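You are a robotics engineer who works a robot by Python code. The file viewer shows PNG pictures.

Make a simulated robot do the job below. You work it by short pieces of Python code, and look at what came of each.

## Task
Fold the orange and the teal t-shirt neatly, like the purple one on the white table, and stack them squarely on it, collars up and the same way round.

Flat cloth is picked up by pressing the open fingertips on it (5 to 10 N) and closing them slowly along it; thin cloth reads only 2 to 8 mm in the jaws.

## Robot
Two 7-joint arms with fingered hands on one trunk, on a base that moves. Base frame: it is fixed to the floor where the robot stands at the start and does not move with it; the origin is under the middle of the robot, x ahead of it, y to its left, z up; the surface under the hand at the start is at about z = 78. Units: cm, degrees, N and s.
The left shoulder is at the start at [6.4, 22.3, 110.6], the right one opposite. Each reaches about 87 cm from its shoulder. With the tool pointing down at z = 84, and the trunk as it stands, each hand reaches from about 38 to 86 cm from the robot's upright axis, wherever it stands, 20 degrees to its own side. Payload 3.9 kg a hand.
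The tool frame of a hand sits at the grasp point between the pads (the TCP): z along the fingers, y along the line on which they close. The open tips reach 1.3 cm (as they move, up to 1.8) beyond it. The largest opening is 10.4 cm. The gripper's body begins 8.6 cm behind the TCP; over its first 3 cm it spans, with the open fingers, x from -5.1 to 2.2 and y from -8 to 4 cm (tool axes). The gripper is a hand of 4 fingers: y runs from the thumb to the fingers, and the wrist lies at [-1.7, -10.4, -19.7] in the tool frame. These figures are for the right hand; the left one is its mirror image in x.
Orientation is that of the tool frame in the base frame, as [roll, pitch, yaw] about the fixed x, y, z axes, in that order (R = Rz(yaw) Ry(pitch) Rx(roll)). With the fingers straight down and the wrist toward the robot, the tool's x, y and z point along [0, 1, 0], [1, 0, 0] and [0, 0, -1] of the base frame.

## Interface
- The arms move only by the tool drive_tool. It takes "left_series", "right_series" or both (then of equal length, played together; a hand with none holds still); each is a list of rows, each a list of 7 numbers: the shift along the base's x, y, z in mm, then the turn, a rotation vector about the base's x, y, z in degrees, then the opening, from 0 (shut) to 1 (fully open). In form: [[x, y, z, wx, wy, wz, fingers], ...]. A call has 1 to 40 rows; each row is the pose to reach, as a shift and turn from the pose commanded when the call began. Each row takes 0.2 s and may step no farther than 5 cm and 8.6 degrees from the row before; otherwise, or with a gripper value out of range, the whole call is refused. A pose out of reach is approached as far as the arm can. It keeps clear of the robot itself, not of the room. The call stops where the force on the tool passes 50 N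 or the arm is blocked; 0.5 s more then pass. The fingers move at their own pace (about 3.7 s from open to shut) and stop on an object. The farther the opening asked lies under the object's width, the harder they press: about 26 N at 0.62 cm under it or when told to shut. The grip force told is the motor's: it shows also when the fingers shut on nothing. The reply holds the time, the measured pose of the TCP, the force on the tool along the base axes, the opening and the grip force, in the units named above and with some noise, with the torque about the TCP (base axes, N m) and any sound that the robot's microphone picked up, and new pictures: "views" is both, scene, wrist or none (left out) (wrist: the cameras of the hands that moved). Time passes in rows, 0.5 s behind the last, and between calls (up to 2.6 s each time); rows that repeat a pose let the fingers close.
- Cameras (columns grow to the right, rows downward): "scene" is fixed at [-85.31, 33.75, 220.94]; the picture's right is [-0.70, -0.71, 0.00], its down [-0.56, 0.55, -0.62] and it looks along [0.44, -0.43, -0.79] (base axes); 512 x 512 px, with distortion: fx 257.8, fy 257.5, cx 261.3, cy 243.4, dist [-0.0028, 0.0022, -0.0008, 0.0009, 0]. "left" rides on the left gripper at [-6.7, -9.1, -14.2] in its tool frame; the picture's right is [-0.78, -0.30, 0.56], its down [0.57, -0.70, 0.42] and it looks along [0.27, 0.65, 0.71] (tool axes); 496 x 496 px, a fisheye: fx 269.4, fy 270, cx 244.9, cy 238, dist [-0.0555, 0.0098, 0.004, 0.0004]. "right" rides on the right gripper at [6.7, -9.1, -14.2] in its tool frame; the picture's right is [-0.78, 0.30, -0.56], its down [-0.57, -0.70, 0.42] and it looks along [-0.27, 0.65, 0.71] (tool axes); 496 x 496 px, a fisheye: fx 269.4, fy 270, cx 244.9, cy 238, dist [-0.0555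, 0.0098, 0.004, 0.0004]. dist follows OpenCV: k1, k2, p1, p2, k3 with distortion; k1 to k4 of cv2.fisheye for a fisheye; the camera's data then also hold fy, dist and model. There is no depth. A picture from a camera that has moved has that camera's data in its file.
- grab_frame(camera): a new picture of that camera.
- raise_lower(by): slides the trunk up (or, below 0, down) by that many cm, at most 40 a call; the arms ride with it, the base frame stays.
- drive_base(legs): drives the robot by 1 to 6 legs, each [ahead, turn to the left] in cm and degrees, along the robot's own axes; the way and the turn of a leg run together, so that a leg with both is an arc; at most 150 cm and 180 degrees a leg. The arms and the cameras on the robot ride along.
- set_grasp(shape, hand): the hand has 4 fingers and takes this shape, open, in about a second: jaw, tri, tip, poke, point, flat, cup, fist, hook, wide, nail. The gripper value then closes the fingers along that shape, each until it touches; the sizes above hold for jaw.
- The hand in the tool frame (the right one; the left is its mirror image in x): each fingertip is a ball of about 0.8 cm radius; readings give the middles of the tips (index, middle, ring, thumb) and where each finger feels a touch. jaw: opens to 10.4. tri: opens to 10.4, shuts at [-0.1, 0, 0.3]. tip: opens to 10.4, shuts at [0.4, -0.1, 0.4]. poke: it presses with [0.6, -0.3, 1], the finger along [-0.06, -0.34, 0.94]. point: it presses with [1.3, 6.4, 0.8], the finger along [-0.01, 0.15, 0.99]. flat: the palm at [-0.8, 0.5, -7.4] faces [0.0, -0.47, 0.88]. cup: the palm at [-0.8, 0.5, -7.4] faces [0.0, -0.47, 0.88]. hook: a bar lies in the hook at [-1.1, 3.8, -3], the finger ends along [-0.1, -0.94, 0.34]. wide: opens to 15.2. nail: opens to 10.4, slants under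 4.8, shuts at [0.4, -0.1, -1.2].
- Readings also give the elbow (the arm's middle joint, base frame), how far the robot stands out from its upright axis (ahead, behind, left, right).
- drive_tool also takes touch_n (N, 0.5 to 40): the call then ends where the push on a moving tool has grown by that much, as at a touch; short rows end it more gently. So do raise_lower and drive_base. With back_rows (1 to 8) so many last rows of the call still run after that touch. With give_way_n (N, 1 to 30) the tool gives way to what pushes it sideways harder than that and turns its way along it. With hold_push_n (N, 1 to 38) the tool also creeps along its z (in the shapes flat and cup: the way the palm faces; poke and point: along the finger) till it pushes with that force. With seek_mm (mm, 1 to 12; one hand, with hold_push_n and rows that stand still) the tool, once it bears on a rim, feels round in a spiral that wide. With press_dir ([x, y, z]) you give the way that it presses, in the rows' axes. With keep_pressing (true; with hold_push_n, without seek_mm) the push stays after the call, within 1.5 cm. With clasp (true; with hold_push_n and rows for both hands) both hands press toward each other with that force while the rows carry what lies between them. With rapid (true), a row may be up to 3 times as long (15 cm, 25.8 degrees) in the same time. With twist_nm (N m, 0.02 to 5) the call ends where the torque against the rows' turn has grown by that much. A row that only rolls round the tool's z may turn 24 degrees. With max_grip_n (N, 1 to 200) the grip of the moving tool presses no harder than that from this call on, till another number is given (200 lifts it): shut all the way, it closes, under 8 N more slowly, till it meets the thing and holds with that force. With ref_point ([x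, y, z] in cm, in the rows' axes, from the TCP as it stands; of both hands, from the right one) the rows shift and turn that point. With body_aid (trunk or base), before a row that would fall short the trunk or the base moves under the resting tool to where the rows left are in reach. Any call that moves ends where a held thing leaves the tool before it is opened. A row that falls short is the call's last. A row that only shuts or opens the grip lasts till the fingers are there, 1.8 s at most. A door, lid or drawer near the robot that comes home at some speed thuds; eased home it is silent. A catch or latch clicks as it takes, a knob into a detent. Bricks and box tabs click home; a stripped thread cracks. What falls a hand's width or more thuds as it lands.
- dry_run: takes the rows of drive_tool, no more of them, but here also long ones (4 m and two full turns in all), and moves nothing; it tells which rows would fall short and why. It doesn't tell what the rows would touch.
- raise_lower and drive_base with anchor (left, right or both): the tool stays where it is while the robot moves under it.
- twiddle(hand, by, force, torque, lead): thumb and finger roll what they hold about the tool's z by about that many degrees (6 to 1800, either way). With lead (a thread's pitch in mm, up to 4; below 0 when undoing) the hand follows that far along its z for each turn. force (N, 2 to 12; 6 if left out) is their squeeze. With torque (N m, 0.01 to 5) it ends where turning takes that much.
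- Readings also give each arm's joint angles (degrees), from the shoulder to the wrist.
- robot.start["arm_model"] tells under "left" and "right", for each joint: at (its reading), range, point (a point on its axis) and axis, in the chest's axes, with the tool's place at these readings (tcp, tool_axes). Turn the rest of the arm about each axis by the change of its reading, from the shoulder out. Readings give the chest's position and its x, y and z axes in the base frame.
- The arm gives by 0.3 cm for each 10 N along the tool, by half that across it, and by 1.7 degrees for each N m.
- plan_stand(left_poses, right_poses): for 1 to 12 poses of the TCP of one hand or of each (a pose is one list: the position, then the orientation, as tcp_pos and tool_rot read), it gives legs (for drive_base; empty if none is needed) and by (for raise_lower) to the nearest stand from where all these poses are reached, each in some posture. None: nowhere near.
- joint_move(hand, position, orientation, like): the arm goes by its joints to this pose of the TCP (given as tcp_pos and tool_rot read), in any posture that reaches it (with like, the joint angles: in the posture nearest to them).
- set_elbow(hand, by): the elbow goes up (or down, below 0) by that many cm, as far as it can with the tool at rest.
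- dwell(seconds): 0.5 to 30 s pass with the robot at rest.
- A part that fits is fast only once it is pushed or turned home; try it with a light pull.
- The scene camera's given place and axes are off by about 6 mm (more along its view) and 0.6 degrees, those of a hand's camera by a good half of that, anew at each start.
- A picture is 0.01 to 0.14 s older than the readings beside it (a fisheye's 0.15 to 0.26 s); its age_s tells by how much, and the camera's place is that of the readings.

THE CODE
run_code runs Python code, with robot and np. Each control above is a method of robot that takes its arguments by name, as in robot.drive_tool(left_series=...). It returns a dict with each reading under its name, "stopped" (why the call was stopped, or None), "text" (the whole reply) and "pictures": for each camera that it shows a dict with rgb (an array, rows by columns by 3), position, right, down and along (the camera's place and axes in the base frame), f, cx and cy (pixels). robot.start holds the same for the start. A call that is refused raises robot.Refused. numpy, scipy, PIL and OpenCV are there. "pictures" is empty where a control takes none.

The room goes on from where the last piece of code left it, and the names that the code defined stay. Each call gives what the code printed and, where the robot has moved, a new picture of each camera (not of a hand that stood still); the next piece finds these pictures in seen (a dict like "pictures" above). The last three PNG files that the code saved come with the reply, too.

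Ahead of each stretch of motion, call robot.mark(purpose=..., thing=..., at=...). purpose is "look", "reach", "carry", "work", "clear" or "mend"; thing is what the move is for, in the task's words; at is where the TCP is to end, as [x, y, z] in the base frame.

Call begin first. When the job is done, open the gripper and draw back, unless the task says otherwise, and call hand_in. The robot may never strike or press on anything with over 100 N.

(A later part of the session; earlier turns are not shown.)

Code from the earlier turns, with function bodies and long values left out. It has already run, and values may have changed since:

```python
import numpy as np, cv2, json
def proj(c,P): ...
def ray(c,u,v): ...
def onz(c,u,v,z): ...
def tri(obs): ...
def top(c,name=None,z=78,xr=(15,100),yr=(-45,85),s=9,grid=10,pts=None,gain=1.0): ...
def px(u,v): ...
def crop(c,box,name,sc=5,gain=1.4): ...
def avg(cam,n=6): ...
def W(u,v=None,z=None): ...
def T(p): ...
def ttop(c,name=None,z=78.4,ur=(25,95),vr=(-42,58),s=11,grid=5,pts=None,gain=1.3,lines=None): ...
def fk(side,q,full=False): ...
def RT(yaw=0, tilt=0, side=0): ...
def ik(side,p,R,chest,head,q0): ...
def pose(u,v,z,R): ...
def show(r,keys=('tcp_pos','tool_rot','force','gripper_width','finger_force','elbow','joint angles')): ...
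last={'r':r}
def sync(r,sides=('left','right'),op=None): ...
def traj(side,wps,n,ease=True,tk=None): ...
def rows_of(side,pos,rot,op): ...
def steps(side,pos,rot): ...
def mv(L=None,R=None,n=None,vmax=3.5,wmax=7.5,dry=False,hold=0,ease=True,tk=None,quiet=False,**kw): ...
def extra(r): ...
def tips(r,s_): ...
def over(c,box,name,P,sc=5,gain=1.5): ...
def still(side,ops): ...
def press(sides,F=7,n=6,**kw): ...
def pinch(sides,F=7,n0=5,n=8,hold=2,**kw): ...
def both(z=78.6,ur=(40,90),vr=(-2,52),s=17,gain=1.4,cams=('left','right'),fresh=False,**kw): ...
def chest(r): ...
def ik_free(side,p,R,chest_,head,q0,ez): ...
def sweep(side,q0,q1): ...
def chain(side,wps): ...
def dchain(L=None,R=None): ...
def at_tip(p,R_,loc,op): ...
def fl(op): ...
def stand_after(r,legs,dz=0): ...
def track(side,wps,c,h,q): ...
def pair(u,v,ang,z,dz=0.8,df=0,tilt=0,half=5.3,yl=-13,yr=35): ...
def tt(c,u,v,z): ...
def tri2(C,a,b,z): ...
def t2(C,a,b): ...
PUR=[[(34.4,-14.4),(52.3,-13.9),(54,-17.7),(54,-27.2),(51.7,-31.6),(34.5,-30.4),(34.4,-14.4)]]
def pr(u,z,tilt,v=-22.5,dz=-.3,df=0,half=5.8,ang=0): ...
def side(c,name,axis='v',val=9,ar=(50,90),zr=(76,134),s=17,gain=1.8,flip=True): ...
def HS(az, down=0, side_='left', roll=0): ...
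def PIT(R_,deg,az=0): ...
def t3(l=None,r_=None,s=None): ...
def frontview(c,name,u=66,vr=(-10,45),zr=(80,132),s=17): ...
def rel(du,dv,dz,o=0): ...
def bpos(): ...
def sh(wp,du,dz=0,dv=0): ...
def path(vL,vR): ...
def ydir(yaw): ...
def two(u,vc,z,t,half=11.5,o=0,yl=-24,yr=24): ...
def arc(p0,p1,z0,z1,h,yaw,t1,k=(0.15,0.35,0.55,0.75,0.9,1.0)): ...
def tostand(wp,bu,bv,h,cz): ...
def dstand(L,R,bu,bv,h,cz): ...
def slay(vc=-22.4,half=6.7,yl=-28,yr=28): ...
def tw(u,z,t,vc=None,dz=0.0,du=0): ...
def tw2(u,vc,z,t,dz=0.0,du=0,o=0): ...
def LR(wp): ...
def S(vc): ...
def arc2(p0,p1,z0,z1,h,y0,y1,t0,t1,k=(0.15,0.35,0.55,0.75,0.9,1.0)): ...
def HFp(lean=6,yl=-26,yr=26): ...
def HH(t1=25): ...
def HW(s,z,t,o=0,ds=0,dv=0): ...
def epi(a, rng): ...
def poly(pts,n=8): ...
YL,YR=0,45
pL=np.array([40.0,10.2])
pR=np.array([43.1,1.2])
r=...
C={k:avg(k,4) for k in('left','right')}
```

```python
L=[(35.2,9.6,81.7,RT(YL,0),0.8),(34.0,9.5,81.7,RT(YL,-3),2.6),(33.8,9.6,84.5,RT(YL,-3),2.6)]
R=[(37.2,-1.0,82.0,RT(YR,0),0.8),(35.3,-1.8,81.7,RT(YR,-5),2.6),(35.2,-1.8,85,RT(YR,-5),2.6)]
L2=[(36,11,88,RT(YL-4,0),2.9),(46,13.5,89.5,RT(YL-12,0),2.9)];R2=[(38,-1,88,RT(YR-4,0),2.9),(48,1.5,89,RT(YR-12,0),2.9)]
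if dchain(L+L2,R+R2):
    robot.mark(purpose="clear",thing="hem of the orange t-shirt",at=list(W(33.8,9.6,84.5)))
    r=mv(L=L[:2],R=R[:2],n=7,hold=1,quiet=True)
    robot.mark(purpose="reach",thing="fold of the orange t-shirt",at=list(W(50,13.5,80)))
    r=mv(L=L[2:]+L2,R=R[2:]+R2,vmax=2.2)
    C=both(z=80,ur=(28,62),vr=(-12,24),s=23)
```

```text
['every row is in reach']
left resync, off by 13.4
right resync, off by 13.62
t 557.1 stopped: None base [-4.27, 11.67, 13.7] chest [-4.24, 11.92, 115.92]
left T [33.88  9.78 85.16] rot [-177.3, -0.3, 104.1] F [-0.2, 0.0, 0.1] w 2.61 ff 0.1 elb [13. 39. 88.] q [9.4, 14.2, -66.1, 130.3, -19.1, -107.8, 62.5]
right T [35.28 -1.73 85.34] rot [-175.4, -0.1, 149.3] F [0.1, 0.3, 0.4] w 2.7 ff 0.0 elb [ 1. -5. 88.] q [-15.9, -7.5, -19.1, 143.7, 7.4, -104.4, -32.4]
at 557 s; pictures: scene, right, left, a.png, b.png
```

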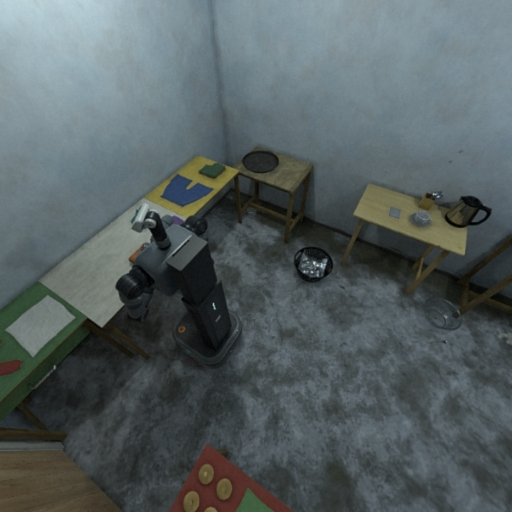

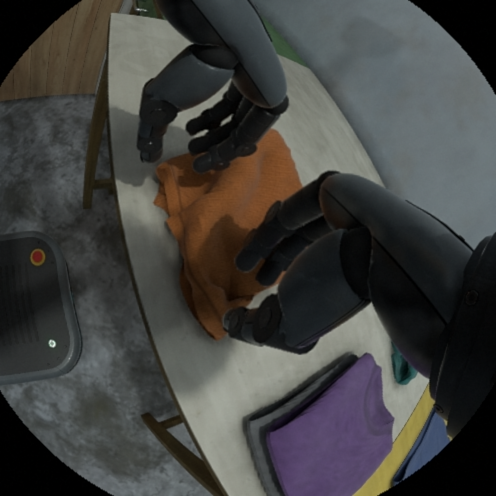

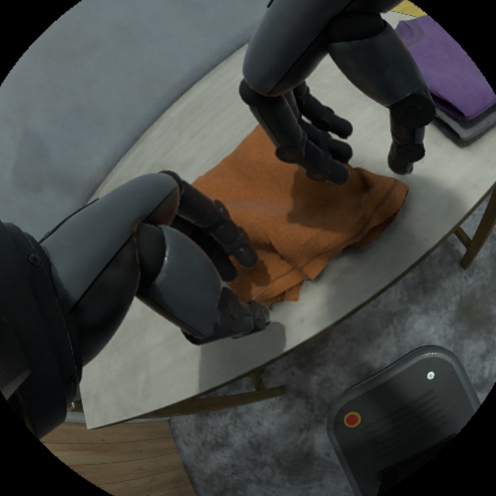

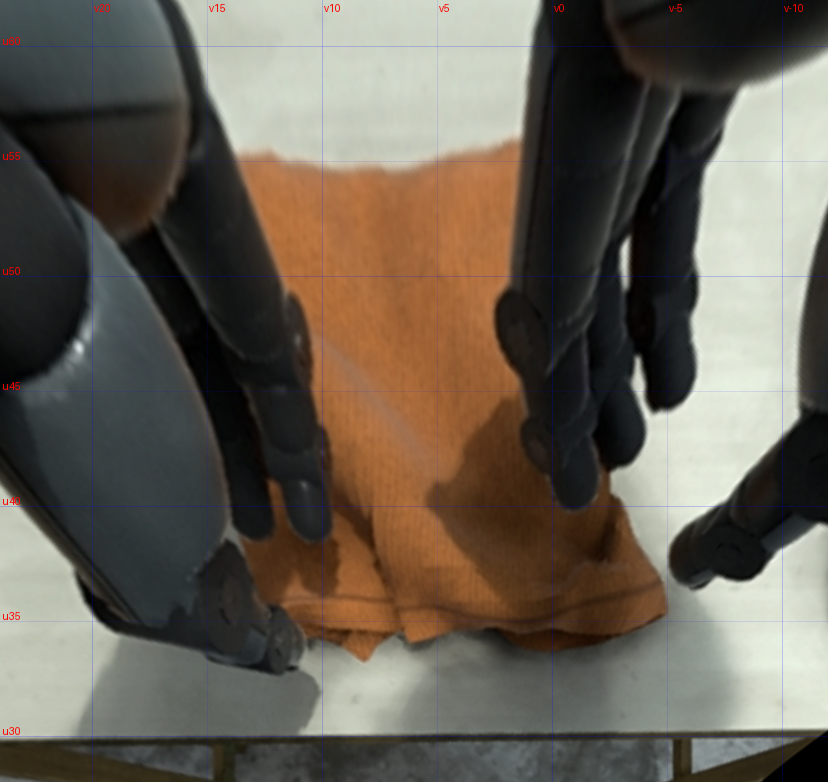

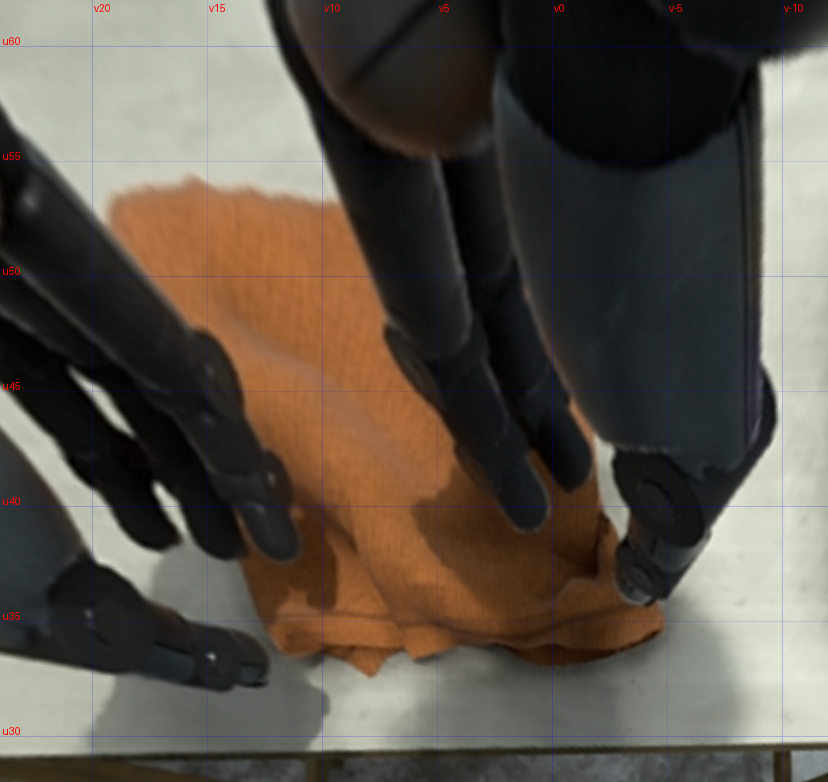

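```python
print(last['r']['text'][:900])
L2=[(38,11,86.5,RT(YL-4,0),2.9),(46,13.5,88.5,RT(YL-12,0),2.9)];R2=[(40,-1,86,RT(YR-4,0),2.9),(48,1.5,88,RT(YR-12,0),2.9)]
d=mv(L=L2,R=R2,vmax=2.2,dry=True)
```

```text
t: 557.1
left_tcp_pos: [30.23, 18.16, 85.16]
left_tool_rot: [-177.3, -0.3, 104.1]
left_force: [-0.2, 0.0, 0.1]
left_moment: [0.0, -0.03, -0.01]
left_gripper_width: 2.61
left_finger_force: 0.1
left_shape: jaw
left_fingertips: [[-0.99, 2.07, 0.36], [1.01, 2.13, 0.41], [3.13, 2.1, 0.04], [-0.03, -2.16, 0.32]]
left_joint angles: [9.4, 14.2, -66.1, 130.3, -19.1, -107.8, 62.5]
left_elbow: [2.22, 40.8, 87.81]
right_tcp_pos: [34.54, 7.4, 85.34]
right_tool_rot: [-175.4, -0.1, 149.3]
right_force: [0.1, 0.3, 0.4]
right_moment: [-0.05, 0.02, 0.0]
right_gripper_width: 2.7
right_finger_force: 0.0
right_shape: jaw
right_fingertips: [[0.9, 2.08, 0.37], [-1.14, 2.15, 0.34], [-3.02, 2.14, 0.04], [-0.07, -2.2, 0.26]]
right_joint angles: [-15.9, -7.5, -19.1, 143.7, 7.4, -104.4, -32.4]
right_elbow: [1.99, -4.6, 87.72]
right hand out of reach, approached as far as the arm can: row 7 (row 7: the arm would meet
rows 10 [[2.0, 2.0], [2.0, 2.0]] every row is in reach
left fingertips at the last pose, as now bent (base frame): [[43.1, 24.1, 88.1], [43.0, 26.1, 88.1], [42.9, 28.1, 88.4], [38.8, 24.8, 88.2]]
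right fingertips at the last pose, as now bent (base frame): [[46.7, 15.9, 87.6], [48.2, 14.6, 87.6], [49.8, 13.3, 88.0], [44.5, 12.1, 87.7]]
at 557 s; pictures: scene
```

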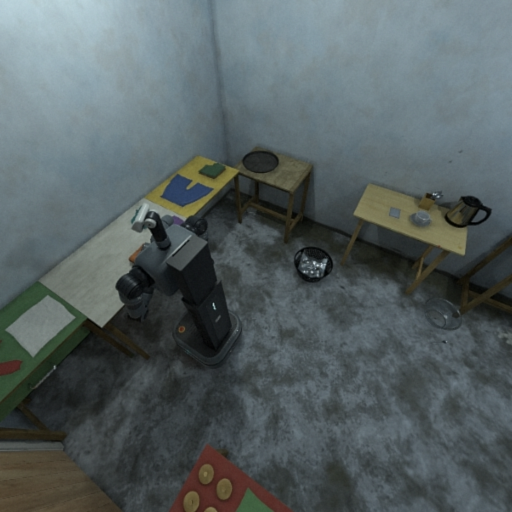

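```python
r=mv(L=L2,R=R2,vmax=2.2)
C=both(z=80,ur=(28,62),vr=(-12,24),s=23)
```

```text
t 559.6 stopped: None base [-4.27, 11.67, 13.7] chest [-4.24, 11.86, 115.89]
left T [46.07 13.51 88.54] rot [179.8, 0.4, 93.0] F [-0.2, -0.2, 0.3] w 2.81 ff 0.0 elb [18. 41. 90.] q [18.7, 19.0, -45.4, 126.3, 1.8, -96.3, 45.0]
right T [48.    1.44 88.01] rot [180.0, 0.1, 138.1] F [0.2, 0.4, 0.6] w 2.87 ff 0.1 elb [ 13. -15.  88.] q [8.5, 12.9, -20.6, 127.9, 19.4, -92.4, 0.2]
at 560 s; pictures: scene, right, left, a.png, b.png
```

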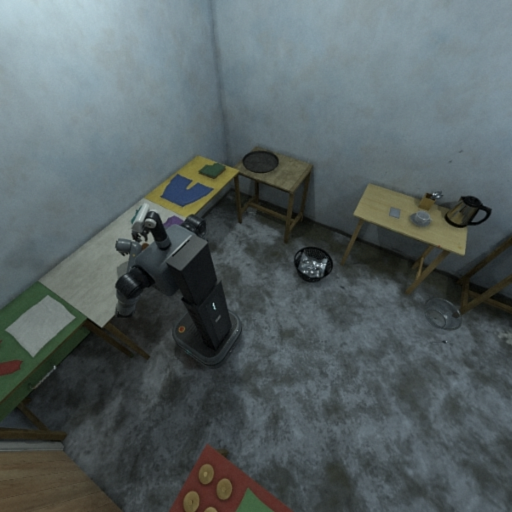

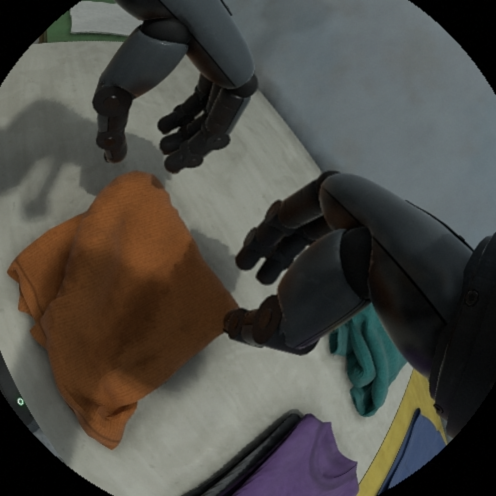

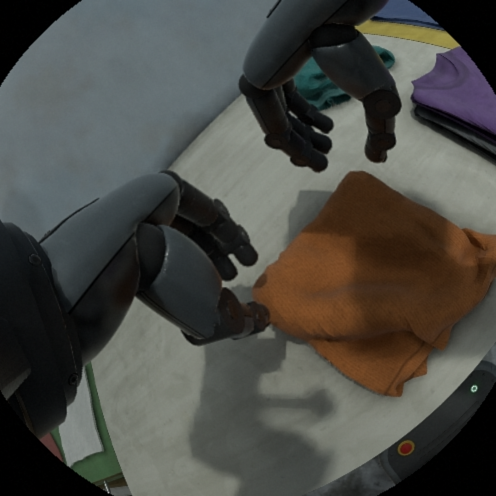

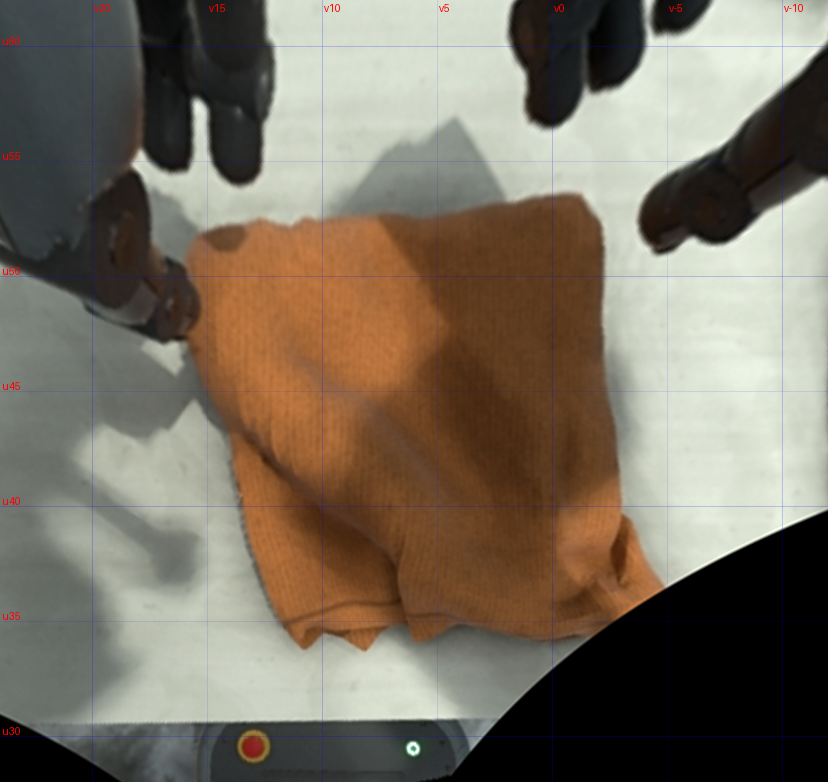

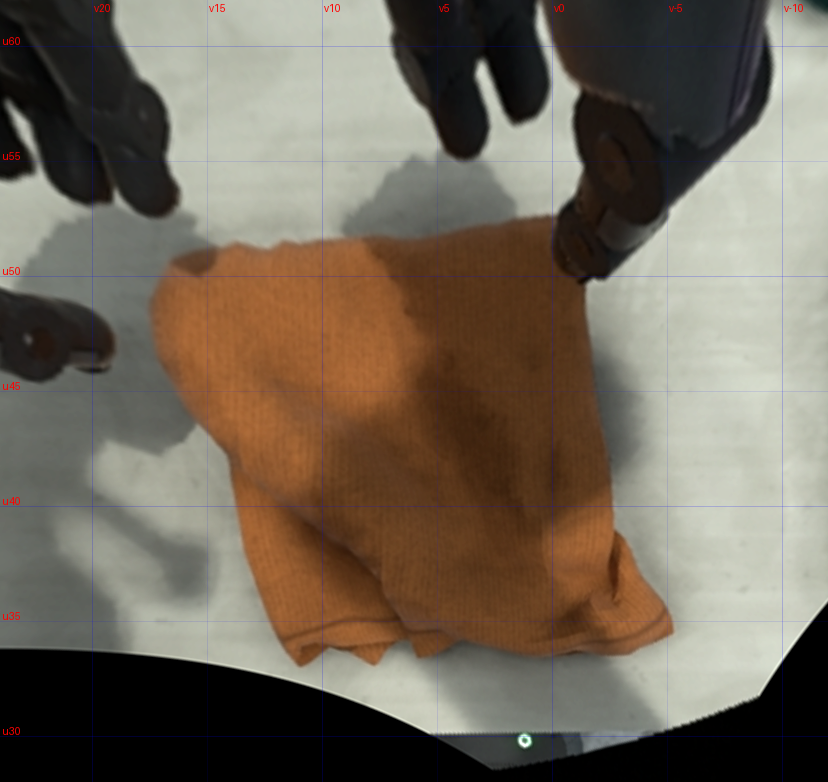

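```python
YL,YR=-15,29
pL=np.array([50.1,12.6]);pR=np.array([50.7,2.2])
L=[(pL[0],pL[1],86.3,RT(YL,0),3.8)];R=[(pR[0],pR[1],85.5,RT(YR,0),3.8)]
if dchain(L+[(pL[0],pL[1],80,RT(YL,0),3.8),(pL[0]-1,pL[1],90,RT(YL,10),0),(pL[0],pL[1],100,RT(YL,20),0)],R+[(pR[0],pR[1],79.4,RT(YR,0),3.8),(pR[0]-1,pR[1],89.5,RT(YR,10),0),(pR[0],pR[1],99.5,RT(YR,20),0)]):
    robot.mark(purpose="reach",thing="fold of the orange t-shirt",at=list(W(pL[0],pL[1],80)))
    r=mv(L=L,R=R,vmax=1.6)
    tp=[T(p) for s_ in('left','right') for p in tips(r,s_)]
    print(np.round(tp,1))
    C={k:avg(k,4) for k in('left','right')}
    ttop(C['left'],'a.png',z=80.5,ur=(36,60),vr=(-8,22),s=30,gain=1.6,pts=tp)
    ttop(C['right'],'b.png',z=80.5,ur=(36,60),vr=(-8,22),s=30,gain=1.6,pts=tp)
```

```text
['every row is in reach']
t 560.8 stopped: None base [-4.27, 11.67, 13.7] chest [-4.24, 11.88, 115.96]
left T [50.16 12.68 86.29] rot [179.7, -0.1, 89.8] F [-0.5, 0.2, 0.4] w 3.71 ff 0.1 elb [20. 41. 91.] q [22.0, 18.7, -44.0, 117.4, 5.4, -88.9, 41.5]
right T [50.67  2.21 85.45] rot [179.7, 0.0, 134.1] F [0.2, 0.1, 0.6] w 3.74 ff 0.1 elb [ 14. -15.  88.] q [10.0, 13.3, -22.8, 121.0, 16.4, -86.1, 4.1]
[[52.6 11.1 85.9]
 [53.1 13.1 85.9]
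 [53.5 15.  86.2]
 [47.6 13.4 86. ]
 [52.6  4.3 85.1]
 [53.5  2.5 85. ]
 [54.5  0.8 85.4]
 [48.3  0.8 85.1]]
at 561 s; pictures: scene, right, left, a.png, b.png
```

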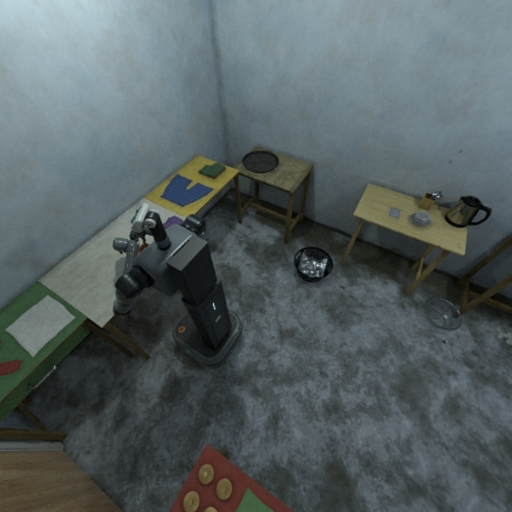

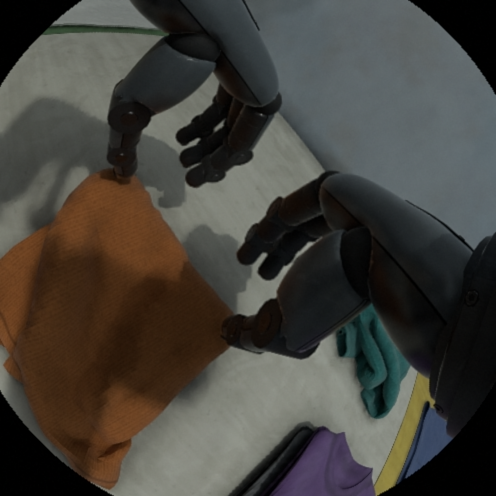

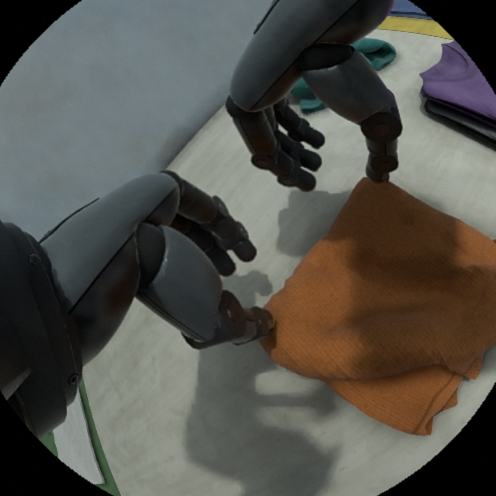

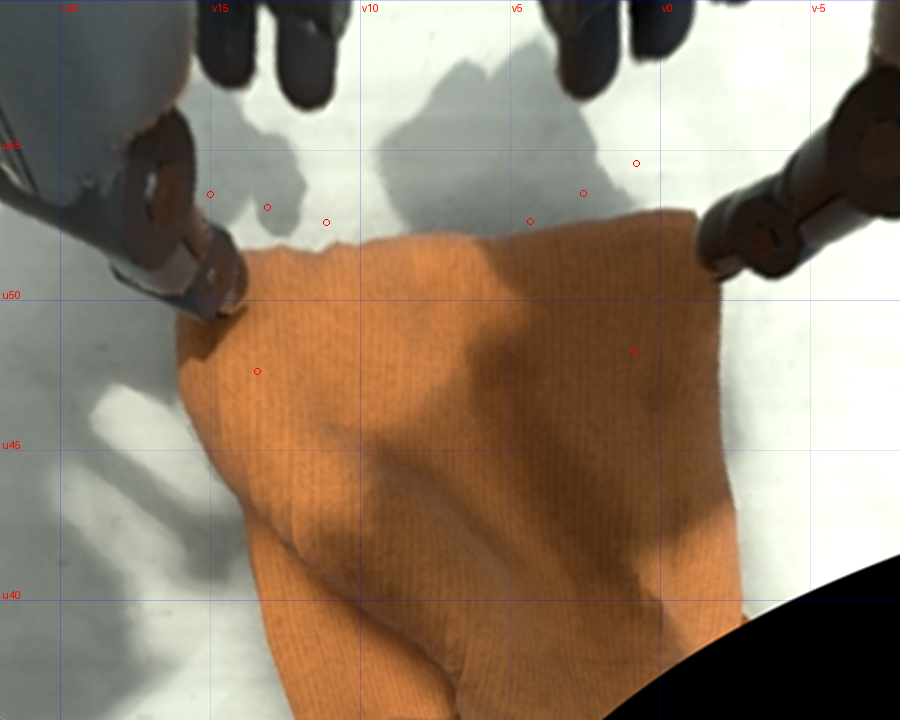

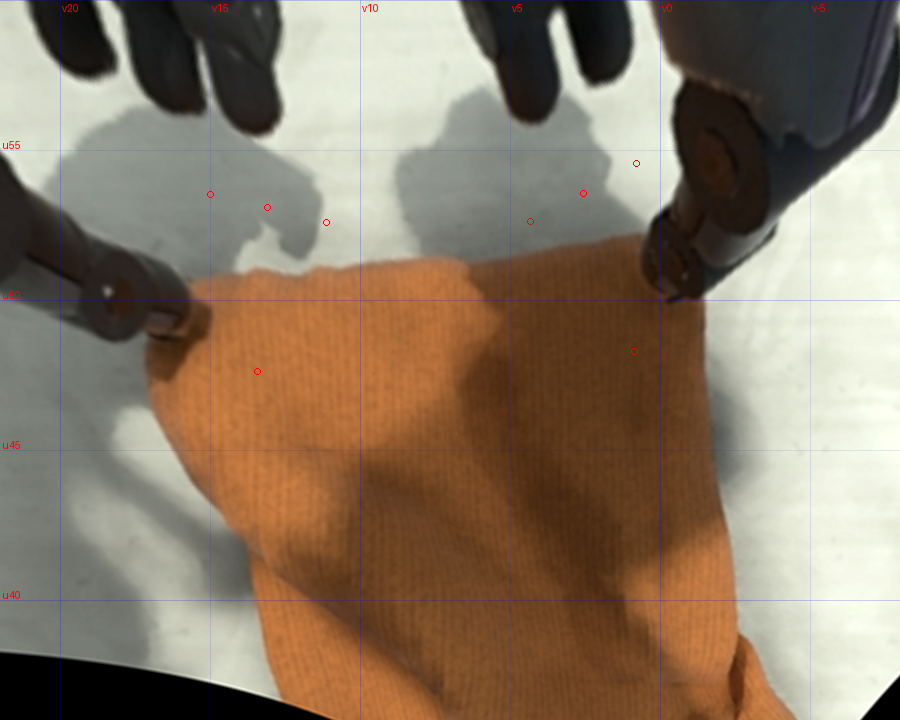

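```python
pL=np.array([49.4,12.3]);pR=np.array([49.8,2.0])
r=mv(L=[(pL[0]+0.4,pL[1],83,RT(YL,0),3.8),(pL[0],pL[1],80.7,RT(YL,0),3.8)],R=[(pR[0]+0.5,pR[1],82.4,RT(YR,0),3.8),(pR[0],pR[1],80.1,RT(YR,0),3.8)],vmax=1.2)
r=pinch(['left','right'],F=7,n0=5,n=9)
show(r)
C={k:avg(k,4) for k in('left','right')}
crop(C['left'],(200,130,496,450),'a.png',2.9,1.7)
crop(C['right'],(0,140,310,460),'b.png',2.9,1.7)
```

```text
t 562.7 stopped: None base [-4.27, 11.67, 13.7] chest [-4.26, 11.87, 115.96]
left T [49.39 12.32 80.77] rot [179.8, -0.1, 89.8] F [0.3, -0.1, 2.4] w 3.71 ff 0.2 elb [18. 41. 90.] q [17.5, 19.4, -47.5, 113.0, 1.3, -80.8, 43.3]
right T [49.84  2.03 80.16] rot [179.7, 0.1, 134.2] F [0.6, 0.2, 1.6] w 3.74 ff 0.2 elb [ 11. -16.  88.] q [4.4, 14.0, -25.0, 117.8, 14.3, -77.6, 2.5]
t 568.8 stopped: None base [-4.27, 11.67, 13.7] chest [-4.38, 11.83, 115.95]
left T [49.39 12.23 80.18] rot [179.4, 0.3, 89.7] F [-0.2, -0.4, 7.1] w 0.96 ff 26.1 elb [17. 42. 90.] q [16.9, 19.5, -47.7, 112.4, 0.9, -79.2, 43.5]
right T [49.75  2.02 79.59] rot [179.5, 0.1, 134.2] F [-0.6, -0.9, 7.9] w 1.07 ff 26.0 elb [ 10. -16.  88.] q [4.0, 14.1, -25.3, 117.1, 14.1, -76.4, 2.3]
at 569 s; pictures: scene, right, left, a.png, b.png
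```

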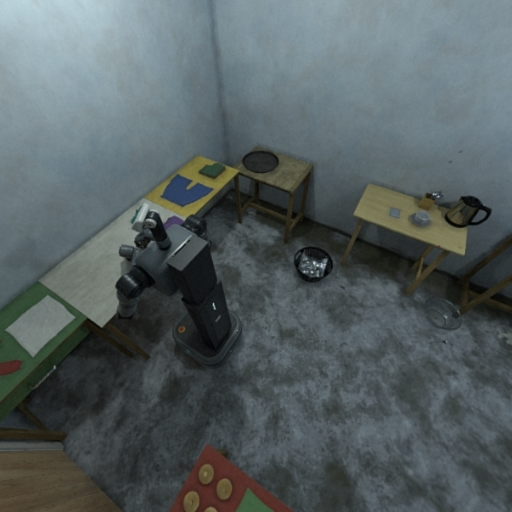

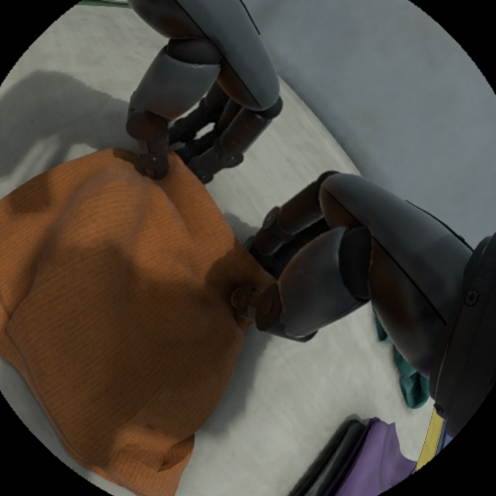

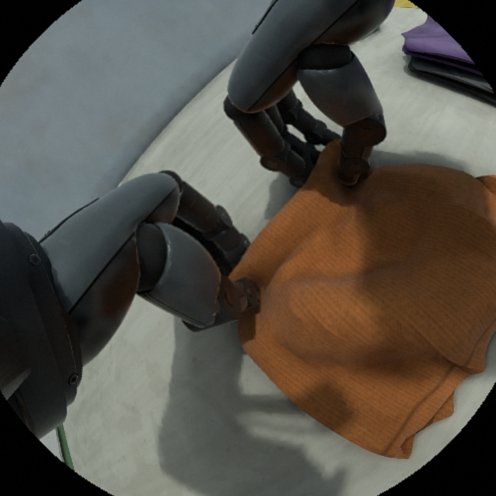

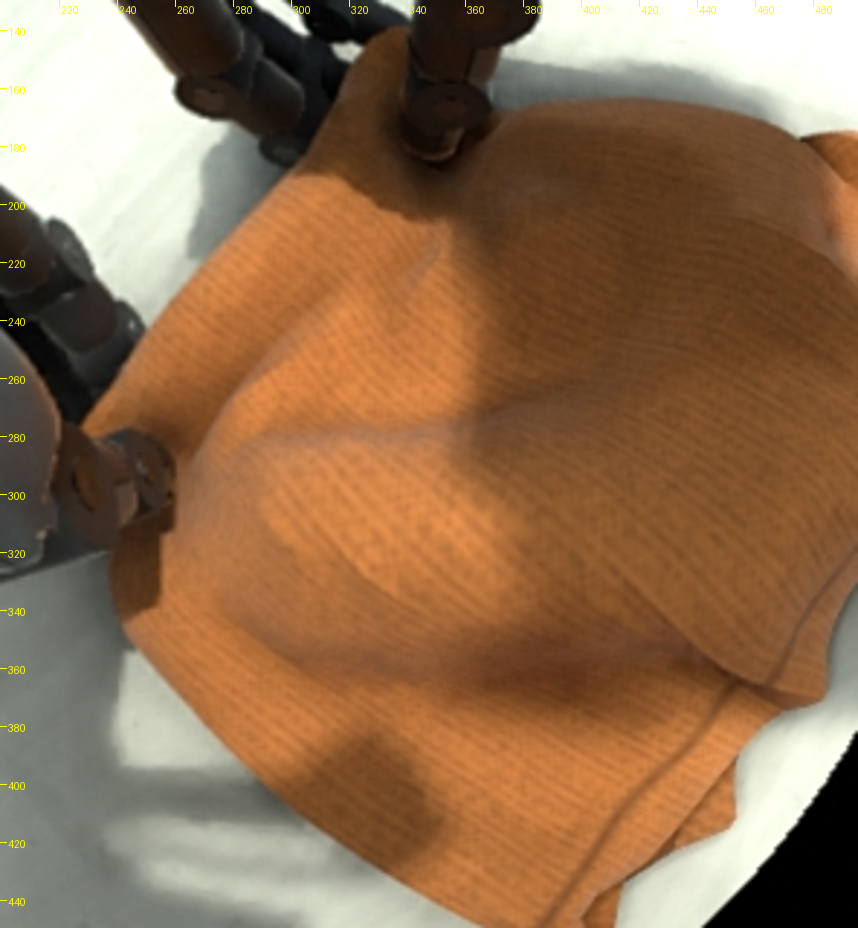

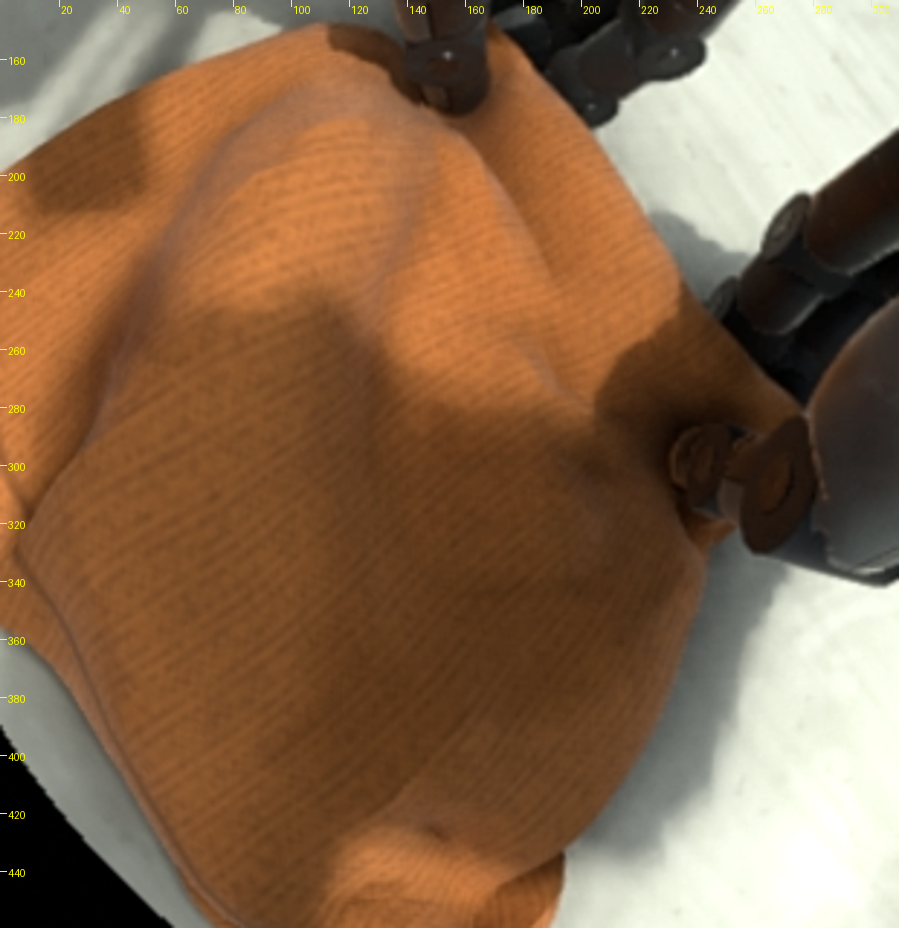

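```python
def HP(du,z,t,dv=0,o=0): return (pL[0]+du,pL[1]+dv,z,RT(YL,t),o),(pR[0]+du,pR[1]+dv,z-0.5,RT(YR,t),o)
L,R=LR([HP(-1,85,3),HP(-2,92,10),HP(0,100.5,16)])
d=mv(L=L,R=R,vmax=2.0,dry=True)
if 'every row' in d['text']:
    robot.mark(purpose="carry",thing="folded orange t-shirt",at=list(W(38,-17,84)))
    r=mv(L=L,R=R,vmax=2.0)
    C={k:avg(k,4) for k in('left','right','scene')}
    crop(C['left'],(190,120,450,400),'a.png',3.3,1.7)
    crop(C['right'],(50,130,310,410),'b.png',3.3,1.7)
    crop(C['scene'],(95,205,185,295),'c.png',9,1.8)
```

```text
rows 15 [[1.9, 1.8], [1.9, 1.8]] every row is in reach
left fingertips at the last pose, as now bent (base frame): [[45.9, 23.9, 100.1], [45.9, 25.8, 100.1], [45.4, 27.7, 100.4], [44.1, 24.6, 99.9]]
right fingertips at the last pose, as now bent (base frame): [[48.1, 16.3, 99.6], [49.5, 15.0, 99.7], [50.4, 13.1, 99.8], [47.1, 14.3, 99.4]]
t 572.9 stopped: None base [-4.27, 11.67, 13.7] chest [-4.22, 11.89, 115.94]
left T [ 49.4   12.34 100.16] rot [164.6, -0.2, 90.0] F [0.0, -0.6, 0.2] w 0.64 ff 25.4 elb [23. 40. 92.] q [27.8, 16.8, -41.1, 130.9, -1.1, -96.8, 40.9]
right T [49.85  2.01 99.72] rot [164.3, -0.1, 133.8] F [-0.1, 0.8, 0.1] w 1.04 ff 25.7 elb [ 16. -15.  89.] q [14.7, 12.3, -16.2, 137.2, 19.3, -92.0, 6.5]
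at 573 s; pictures: scene, right, left, a.png, b.png, c.png
```

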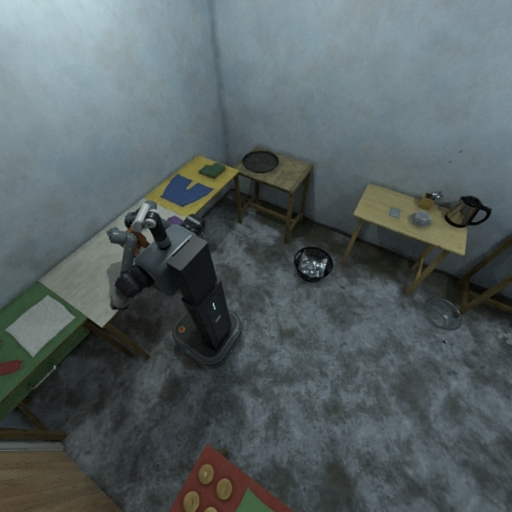

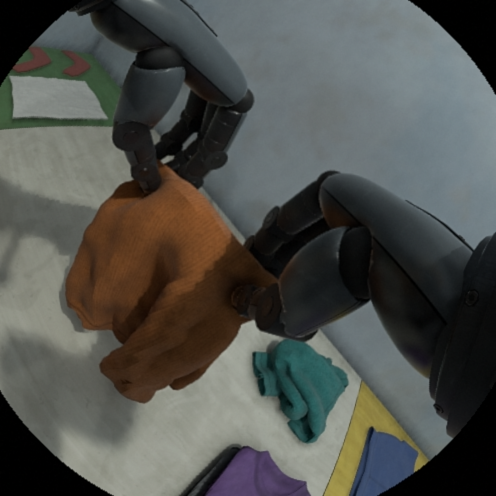

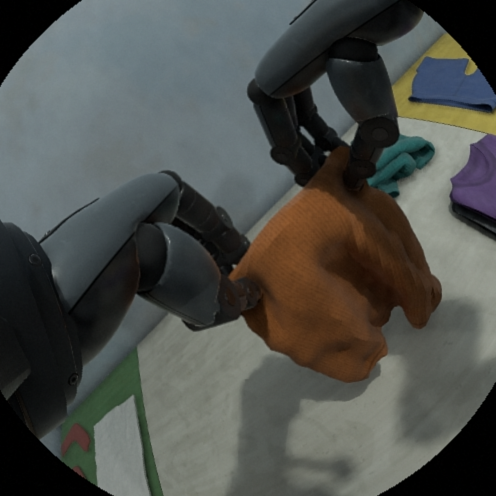

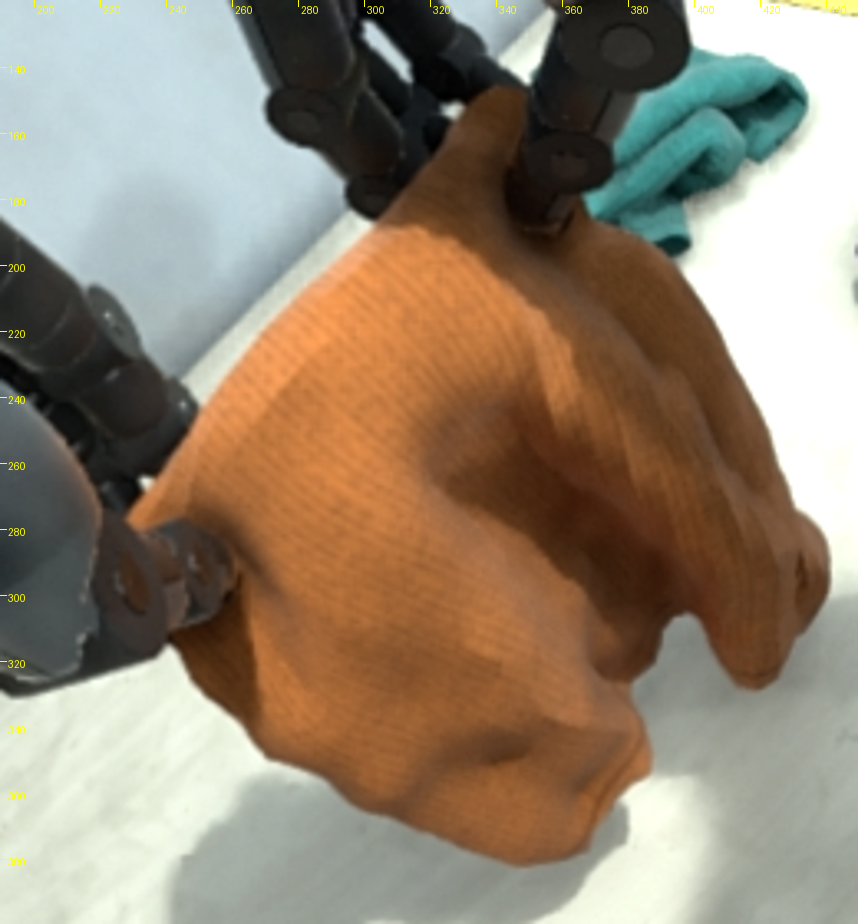

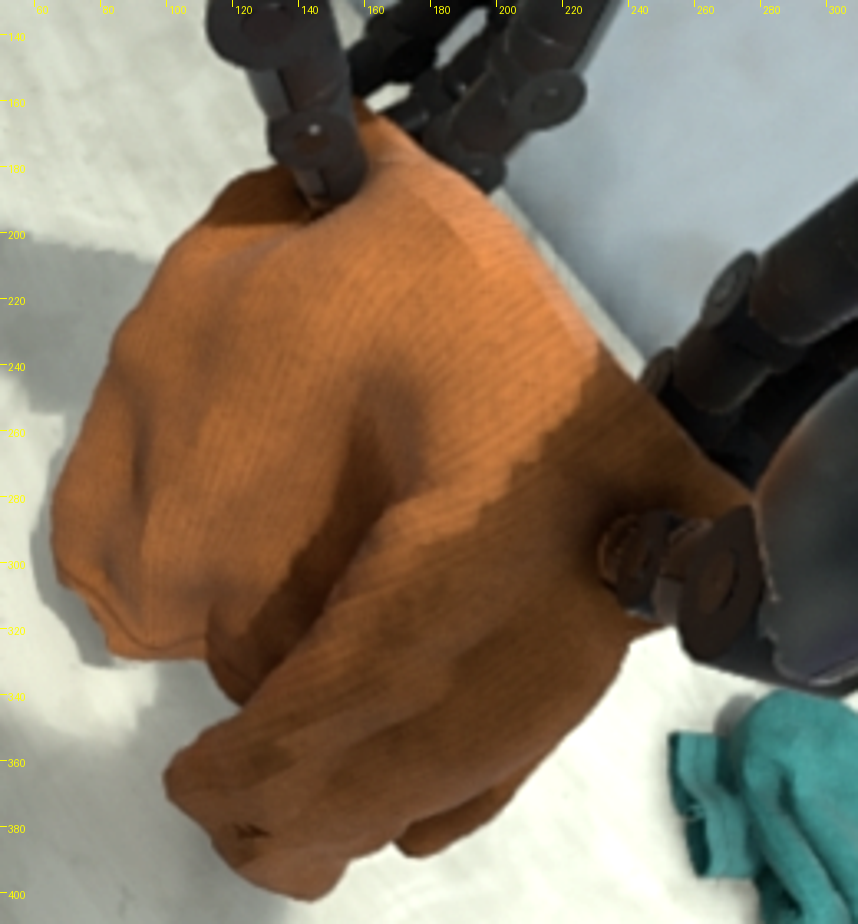

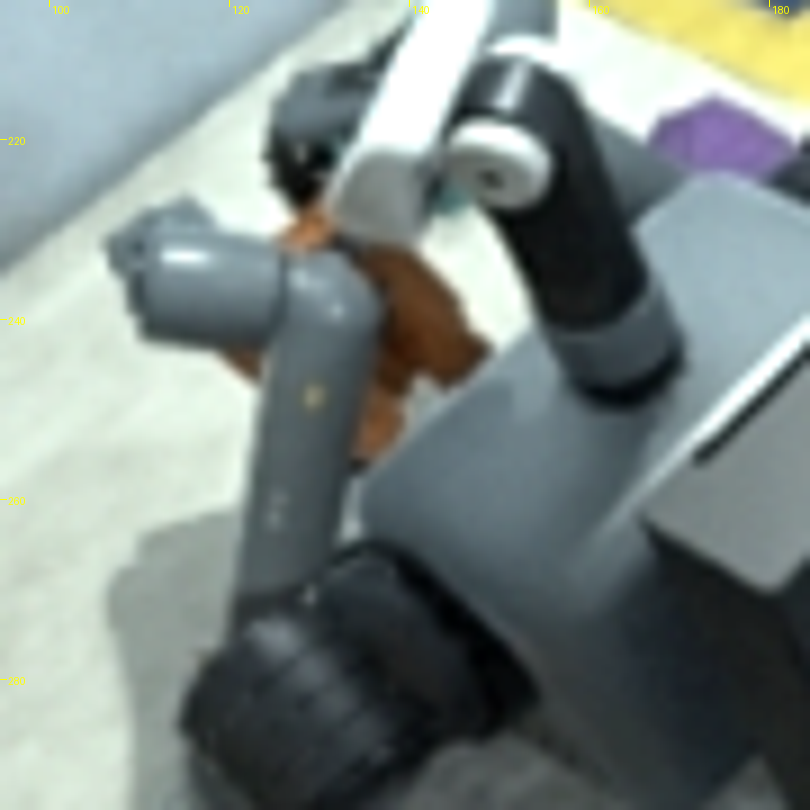

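```python
for k,(a,b) in {'L lobe inner':((386,362),(83,327)),'L lobe outer':((366,377),(67,303)),'L stitch':((372,352),(84,305)),'pleat':((380,326),(112,330)),'R lobe':((418,327),(100,368)),'R dark spot':((432,293),(126,381)),'R lobe2':((438,285),(143,401)),'pleat top':((330,255),(163,255))}.items(): print(k,t2(C,a,b))
for p in [(146,245),(148,243),(136,254),(134,257),(140,244)]:
    print(p,[np.round(T(onz(C['scene'],*p,z)),1).tolist() for z in (84,86,88)])
```

```text
L lobe inner (array([44.5,  8.6, 83.7]), np.float64(0.8))
L lobe outer (array([43.7, 10.9, 86. ]), np.float64(3.0))
L stitch (array([44.1,  9. , 89.3]), np.float64(2.8))
pleat (array([46.8,  6.6, 85.9]), np.float64(3.2))
R lobe (array([43.5,  4. , 85.4]), np.float64(4.0))
R dark spot (array([43.6,  1.6, 89. ]), np.float64(2.9))
R lobe2 (array([45.3, -1. , 84.4]), np.float64(2.4))
pleat top (array([46.8,  6.7, 99. ]), np.float64(4.0))
(146, 245) [[46.9, 2.9, 84.0], [45.2, 3.7, 86.0], [43.4, 4.4, 88.0]]
(148, 243) [[47.0, 1.0, 84.0], [45.3, 1.8, 86.0], [43.5, 2.6, 88.0]]
(136, 254) [[47.0, 11.6, 84.0], [45.2, 12.3, 86.0], [43.5, 12.9, 88.0]]
(134, 257) [[46.3, 14.0, 84.0], [44.5, 14.6, 86.0], [42.8, 15.2, 88.0]]
(140, 244) [[51.1, 4.4, 84.0], [49.2, 5.1, 86.0], [47.4, 5.9, 88.0]]
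at 573 s; pictures: none, as the robot has not moved
```

```python
def LP(u,z,t,o=0,vc=-22.1,a=8,dz=-0.5):
    a_=np.radians(a);n=np.array([-np.sin(a_),np.cos(a_)])*5.15;c=np.array([u,vc])
    return (*(c+n),z,RT(-15+a-2.5,t),o),(*(c-n),z+dz,RT(29+a-2.5,t),o)
def LAY(t=35): return LR([LP(56.5,99.5,t),LP(53,96,t),LP(46,90,t),LP(38.3,84.6,30),LP(34,84,10,o=3),LP(34,88,10,o=3)])
L,R=LAY()
for st in [(-1.1,12.4,-15,115.9),(-1.1,12.4,-22,115.9),(-1.1,12.4,-28,115.9),(-1.1,12.4,-22,120),(1,12,-22,118),(-1.1,12.4,-28,120)]:
    print(st,dstand(L,R,*st))
```

```text
(-1.1, 12.4, -15, 115.9) ['every row is in reach']
(-1.1, 12.4, -22, 115.9) ['every row is in reach']
(-1.1, 12.4, -28, 115.9) ['every row is in reach']
(-1.1, 12.4, -22, 120) ['every row is in reach']
(1, 12, -22, 118) ['every row is in reach']
(-1.1, 12.4, -28, 120) ['every row is in reach']
at 573 s; pictures: scene
```

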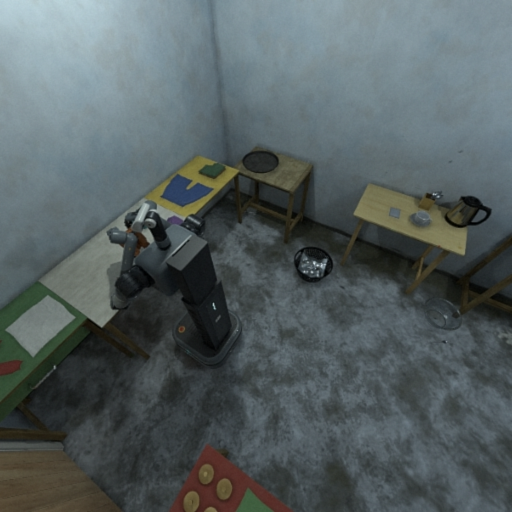

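```python
r=robot.drive_base(legs=[[0,-20]]);last['r']=r;sync(r);print(bpos(),r['stopped'])
L,R=LR([LP(55.5,100,35)])
d=mv(L=L,R=R,vmax=1.6,wmax=3,dry=True)
if 'every row' in d['text']:
    r=mv(L=L,R=R,vmax=1.6,wmax=3)
    C={k:avg(k,4) for k in('left','right','scene')}
    ttop(C['left'],'a.png',z=81.5,ur=(30,70),vr=(-42,-2),s=20,gain=1.6,lines=PUR)
    ttop(C['right'],'b.png',z=81.5,ur=(30,70),vr=(-42,-2),s=20,gain=1.6,lines=PUR)
    crop(C['scene'],(125,175,215,265),'c.png',9,1.6)
```

```text
(array([-1. , 12.9]), np.float64(-20.8), 115.95) None
rows 15 [[1.3, 2.7], [1.5, 2.7]] every row is in reach
left fingertips at the last pose, as now bent (base frame): [[58.7, -3.0, 100.4], [58.5, -1.2, 100.3], [57.5, 0.7, 100.3], [57.0, -2.5, 99.6]]
right fingertips at the last pose, as now bent (base frame): [[61.6, -10.3, 100.0], [63.1, -11.5, 100.0], [64.1, -13.2, 99.9], [61.0, -12.2, 99.1]]
t 579.9 stopped: None base [-4.29, 12.18, -5.9] chest [-4.2, 11.88, 115.91]
left T [ 54.78 -17.05  99.97] rot [144.8, 0.0, 95.4] F [0.0, -0.6, 0.1] w 0.46 ff 26.6 elb [36. 21. 99.] q [51.5, 9.4, -59.4, 90.9, -22.0, -92.5, 78.1]
right T [ 56.24 -27.24  99.51] rot [145.0, -0.1, 139.3] F [0.0, 0.8, 0.2] w 0.93 ff 25.8 elb [ 13. -25.  95.] q [32.3, 18.5, 9.8, 94.4, 69.1, -75.7, -41.1]
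at 581 s; pictures: scene, right, left, a.png, b.png, c.png
```

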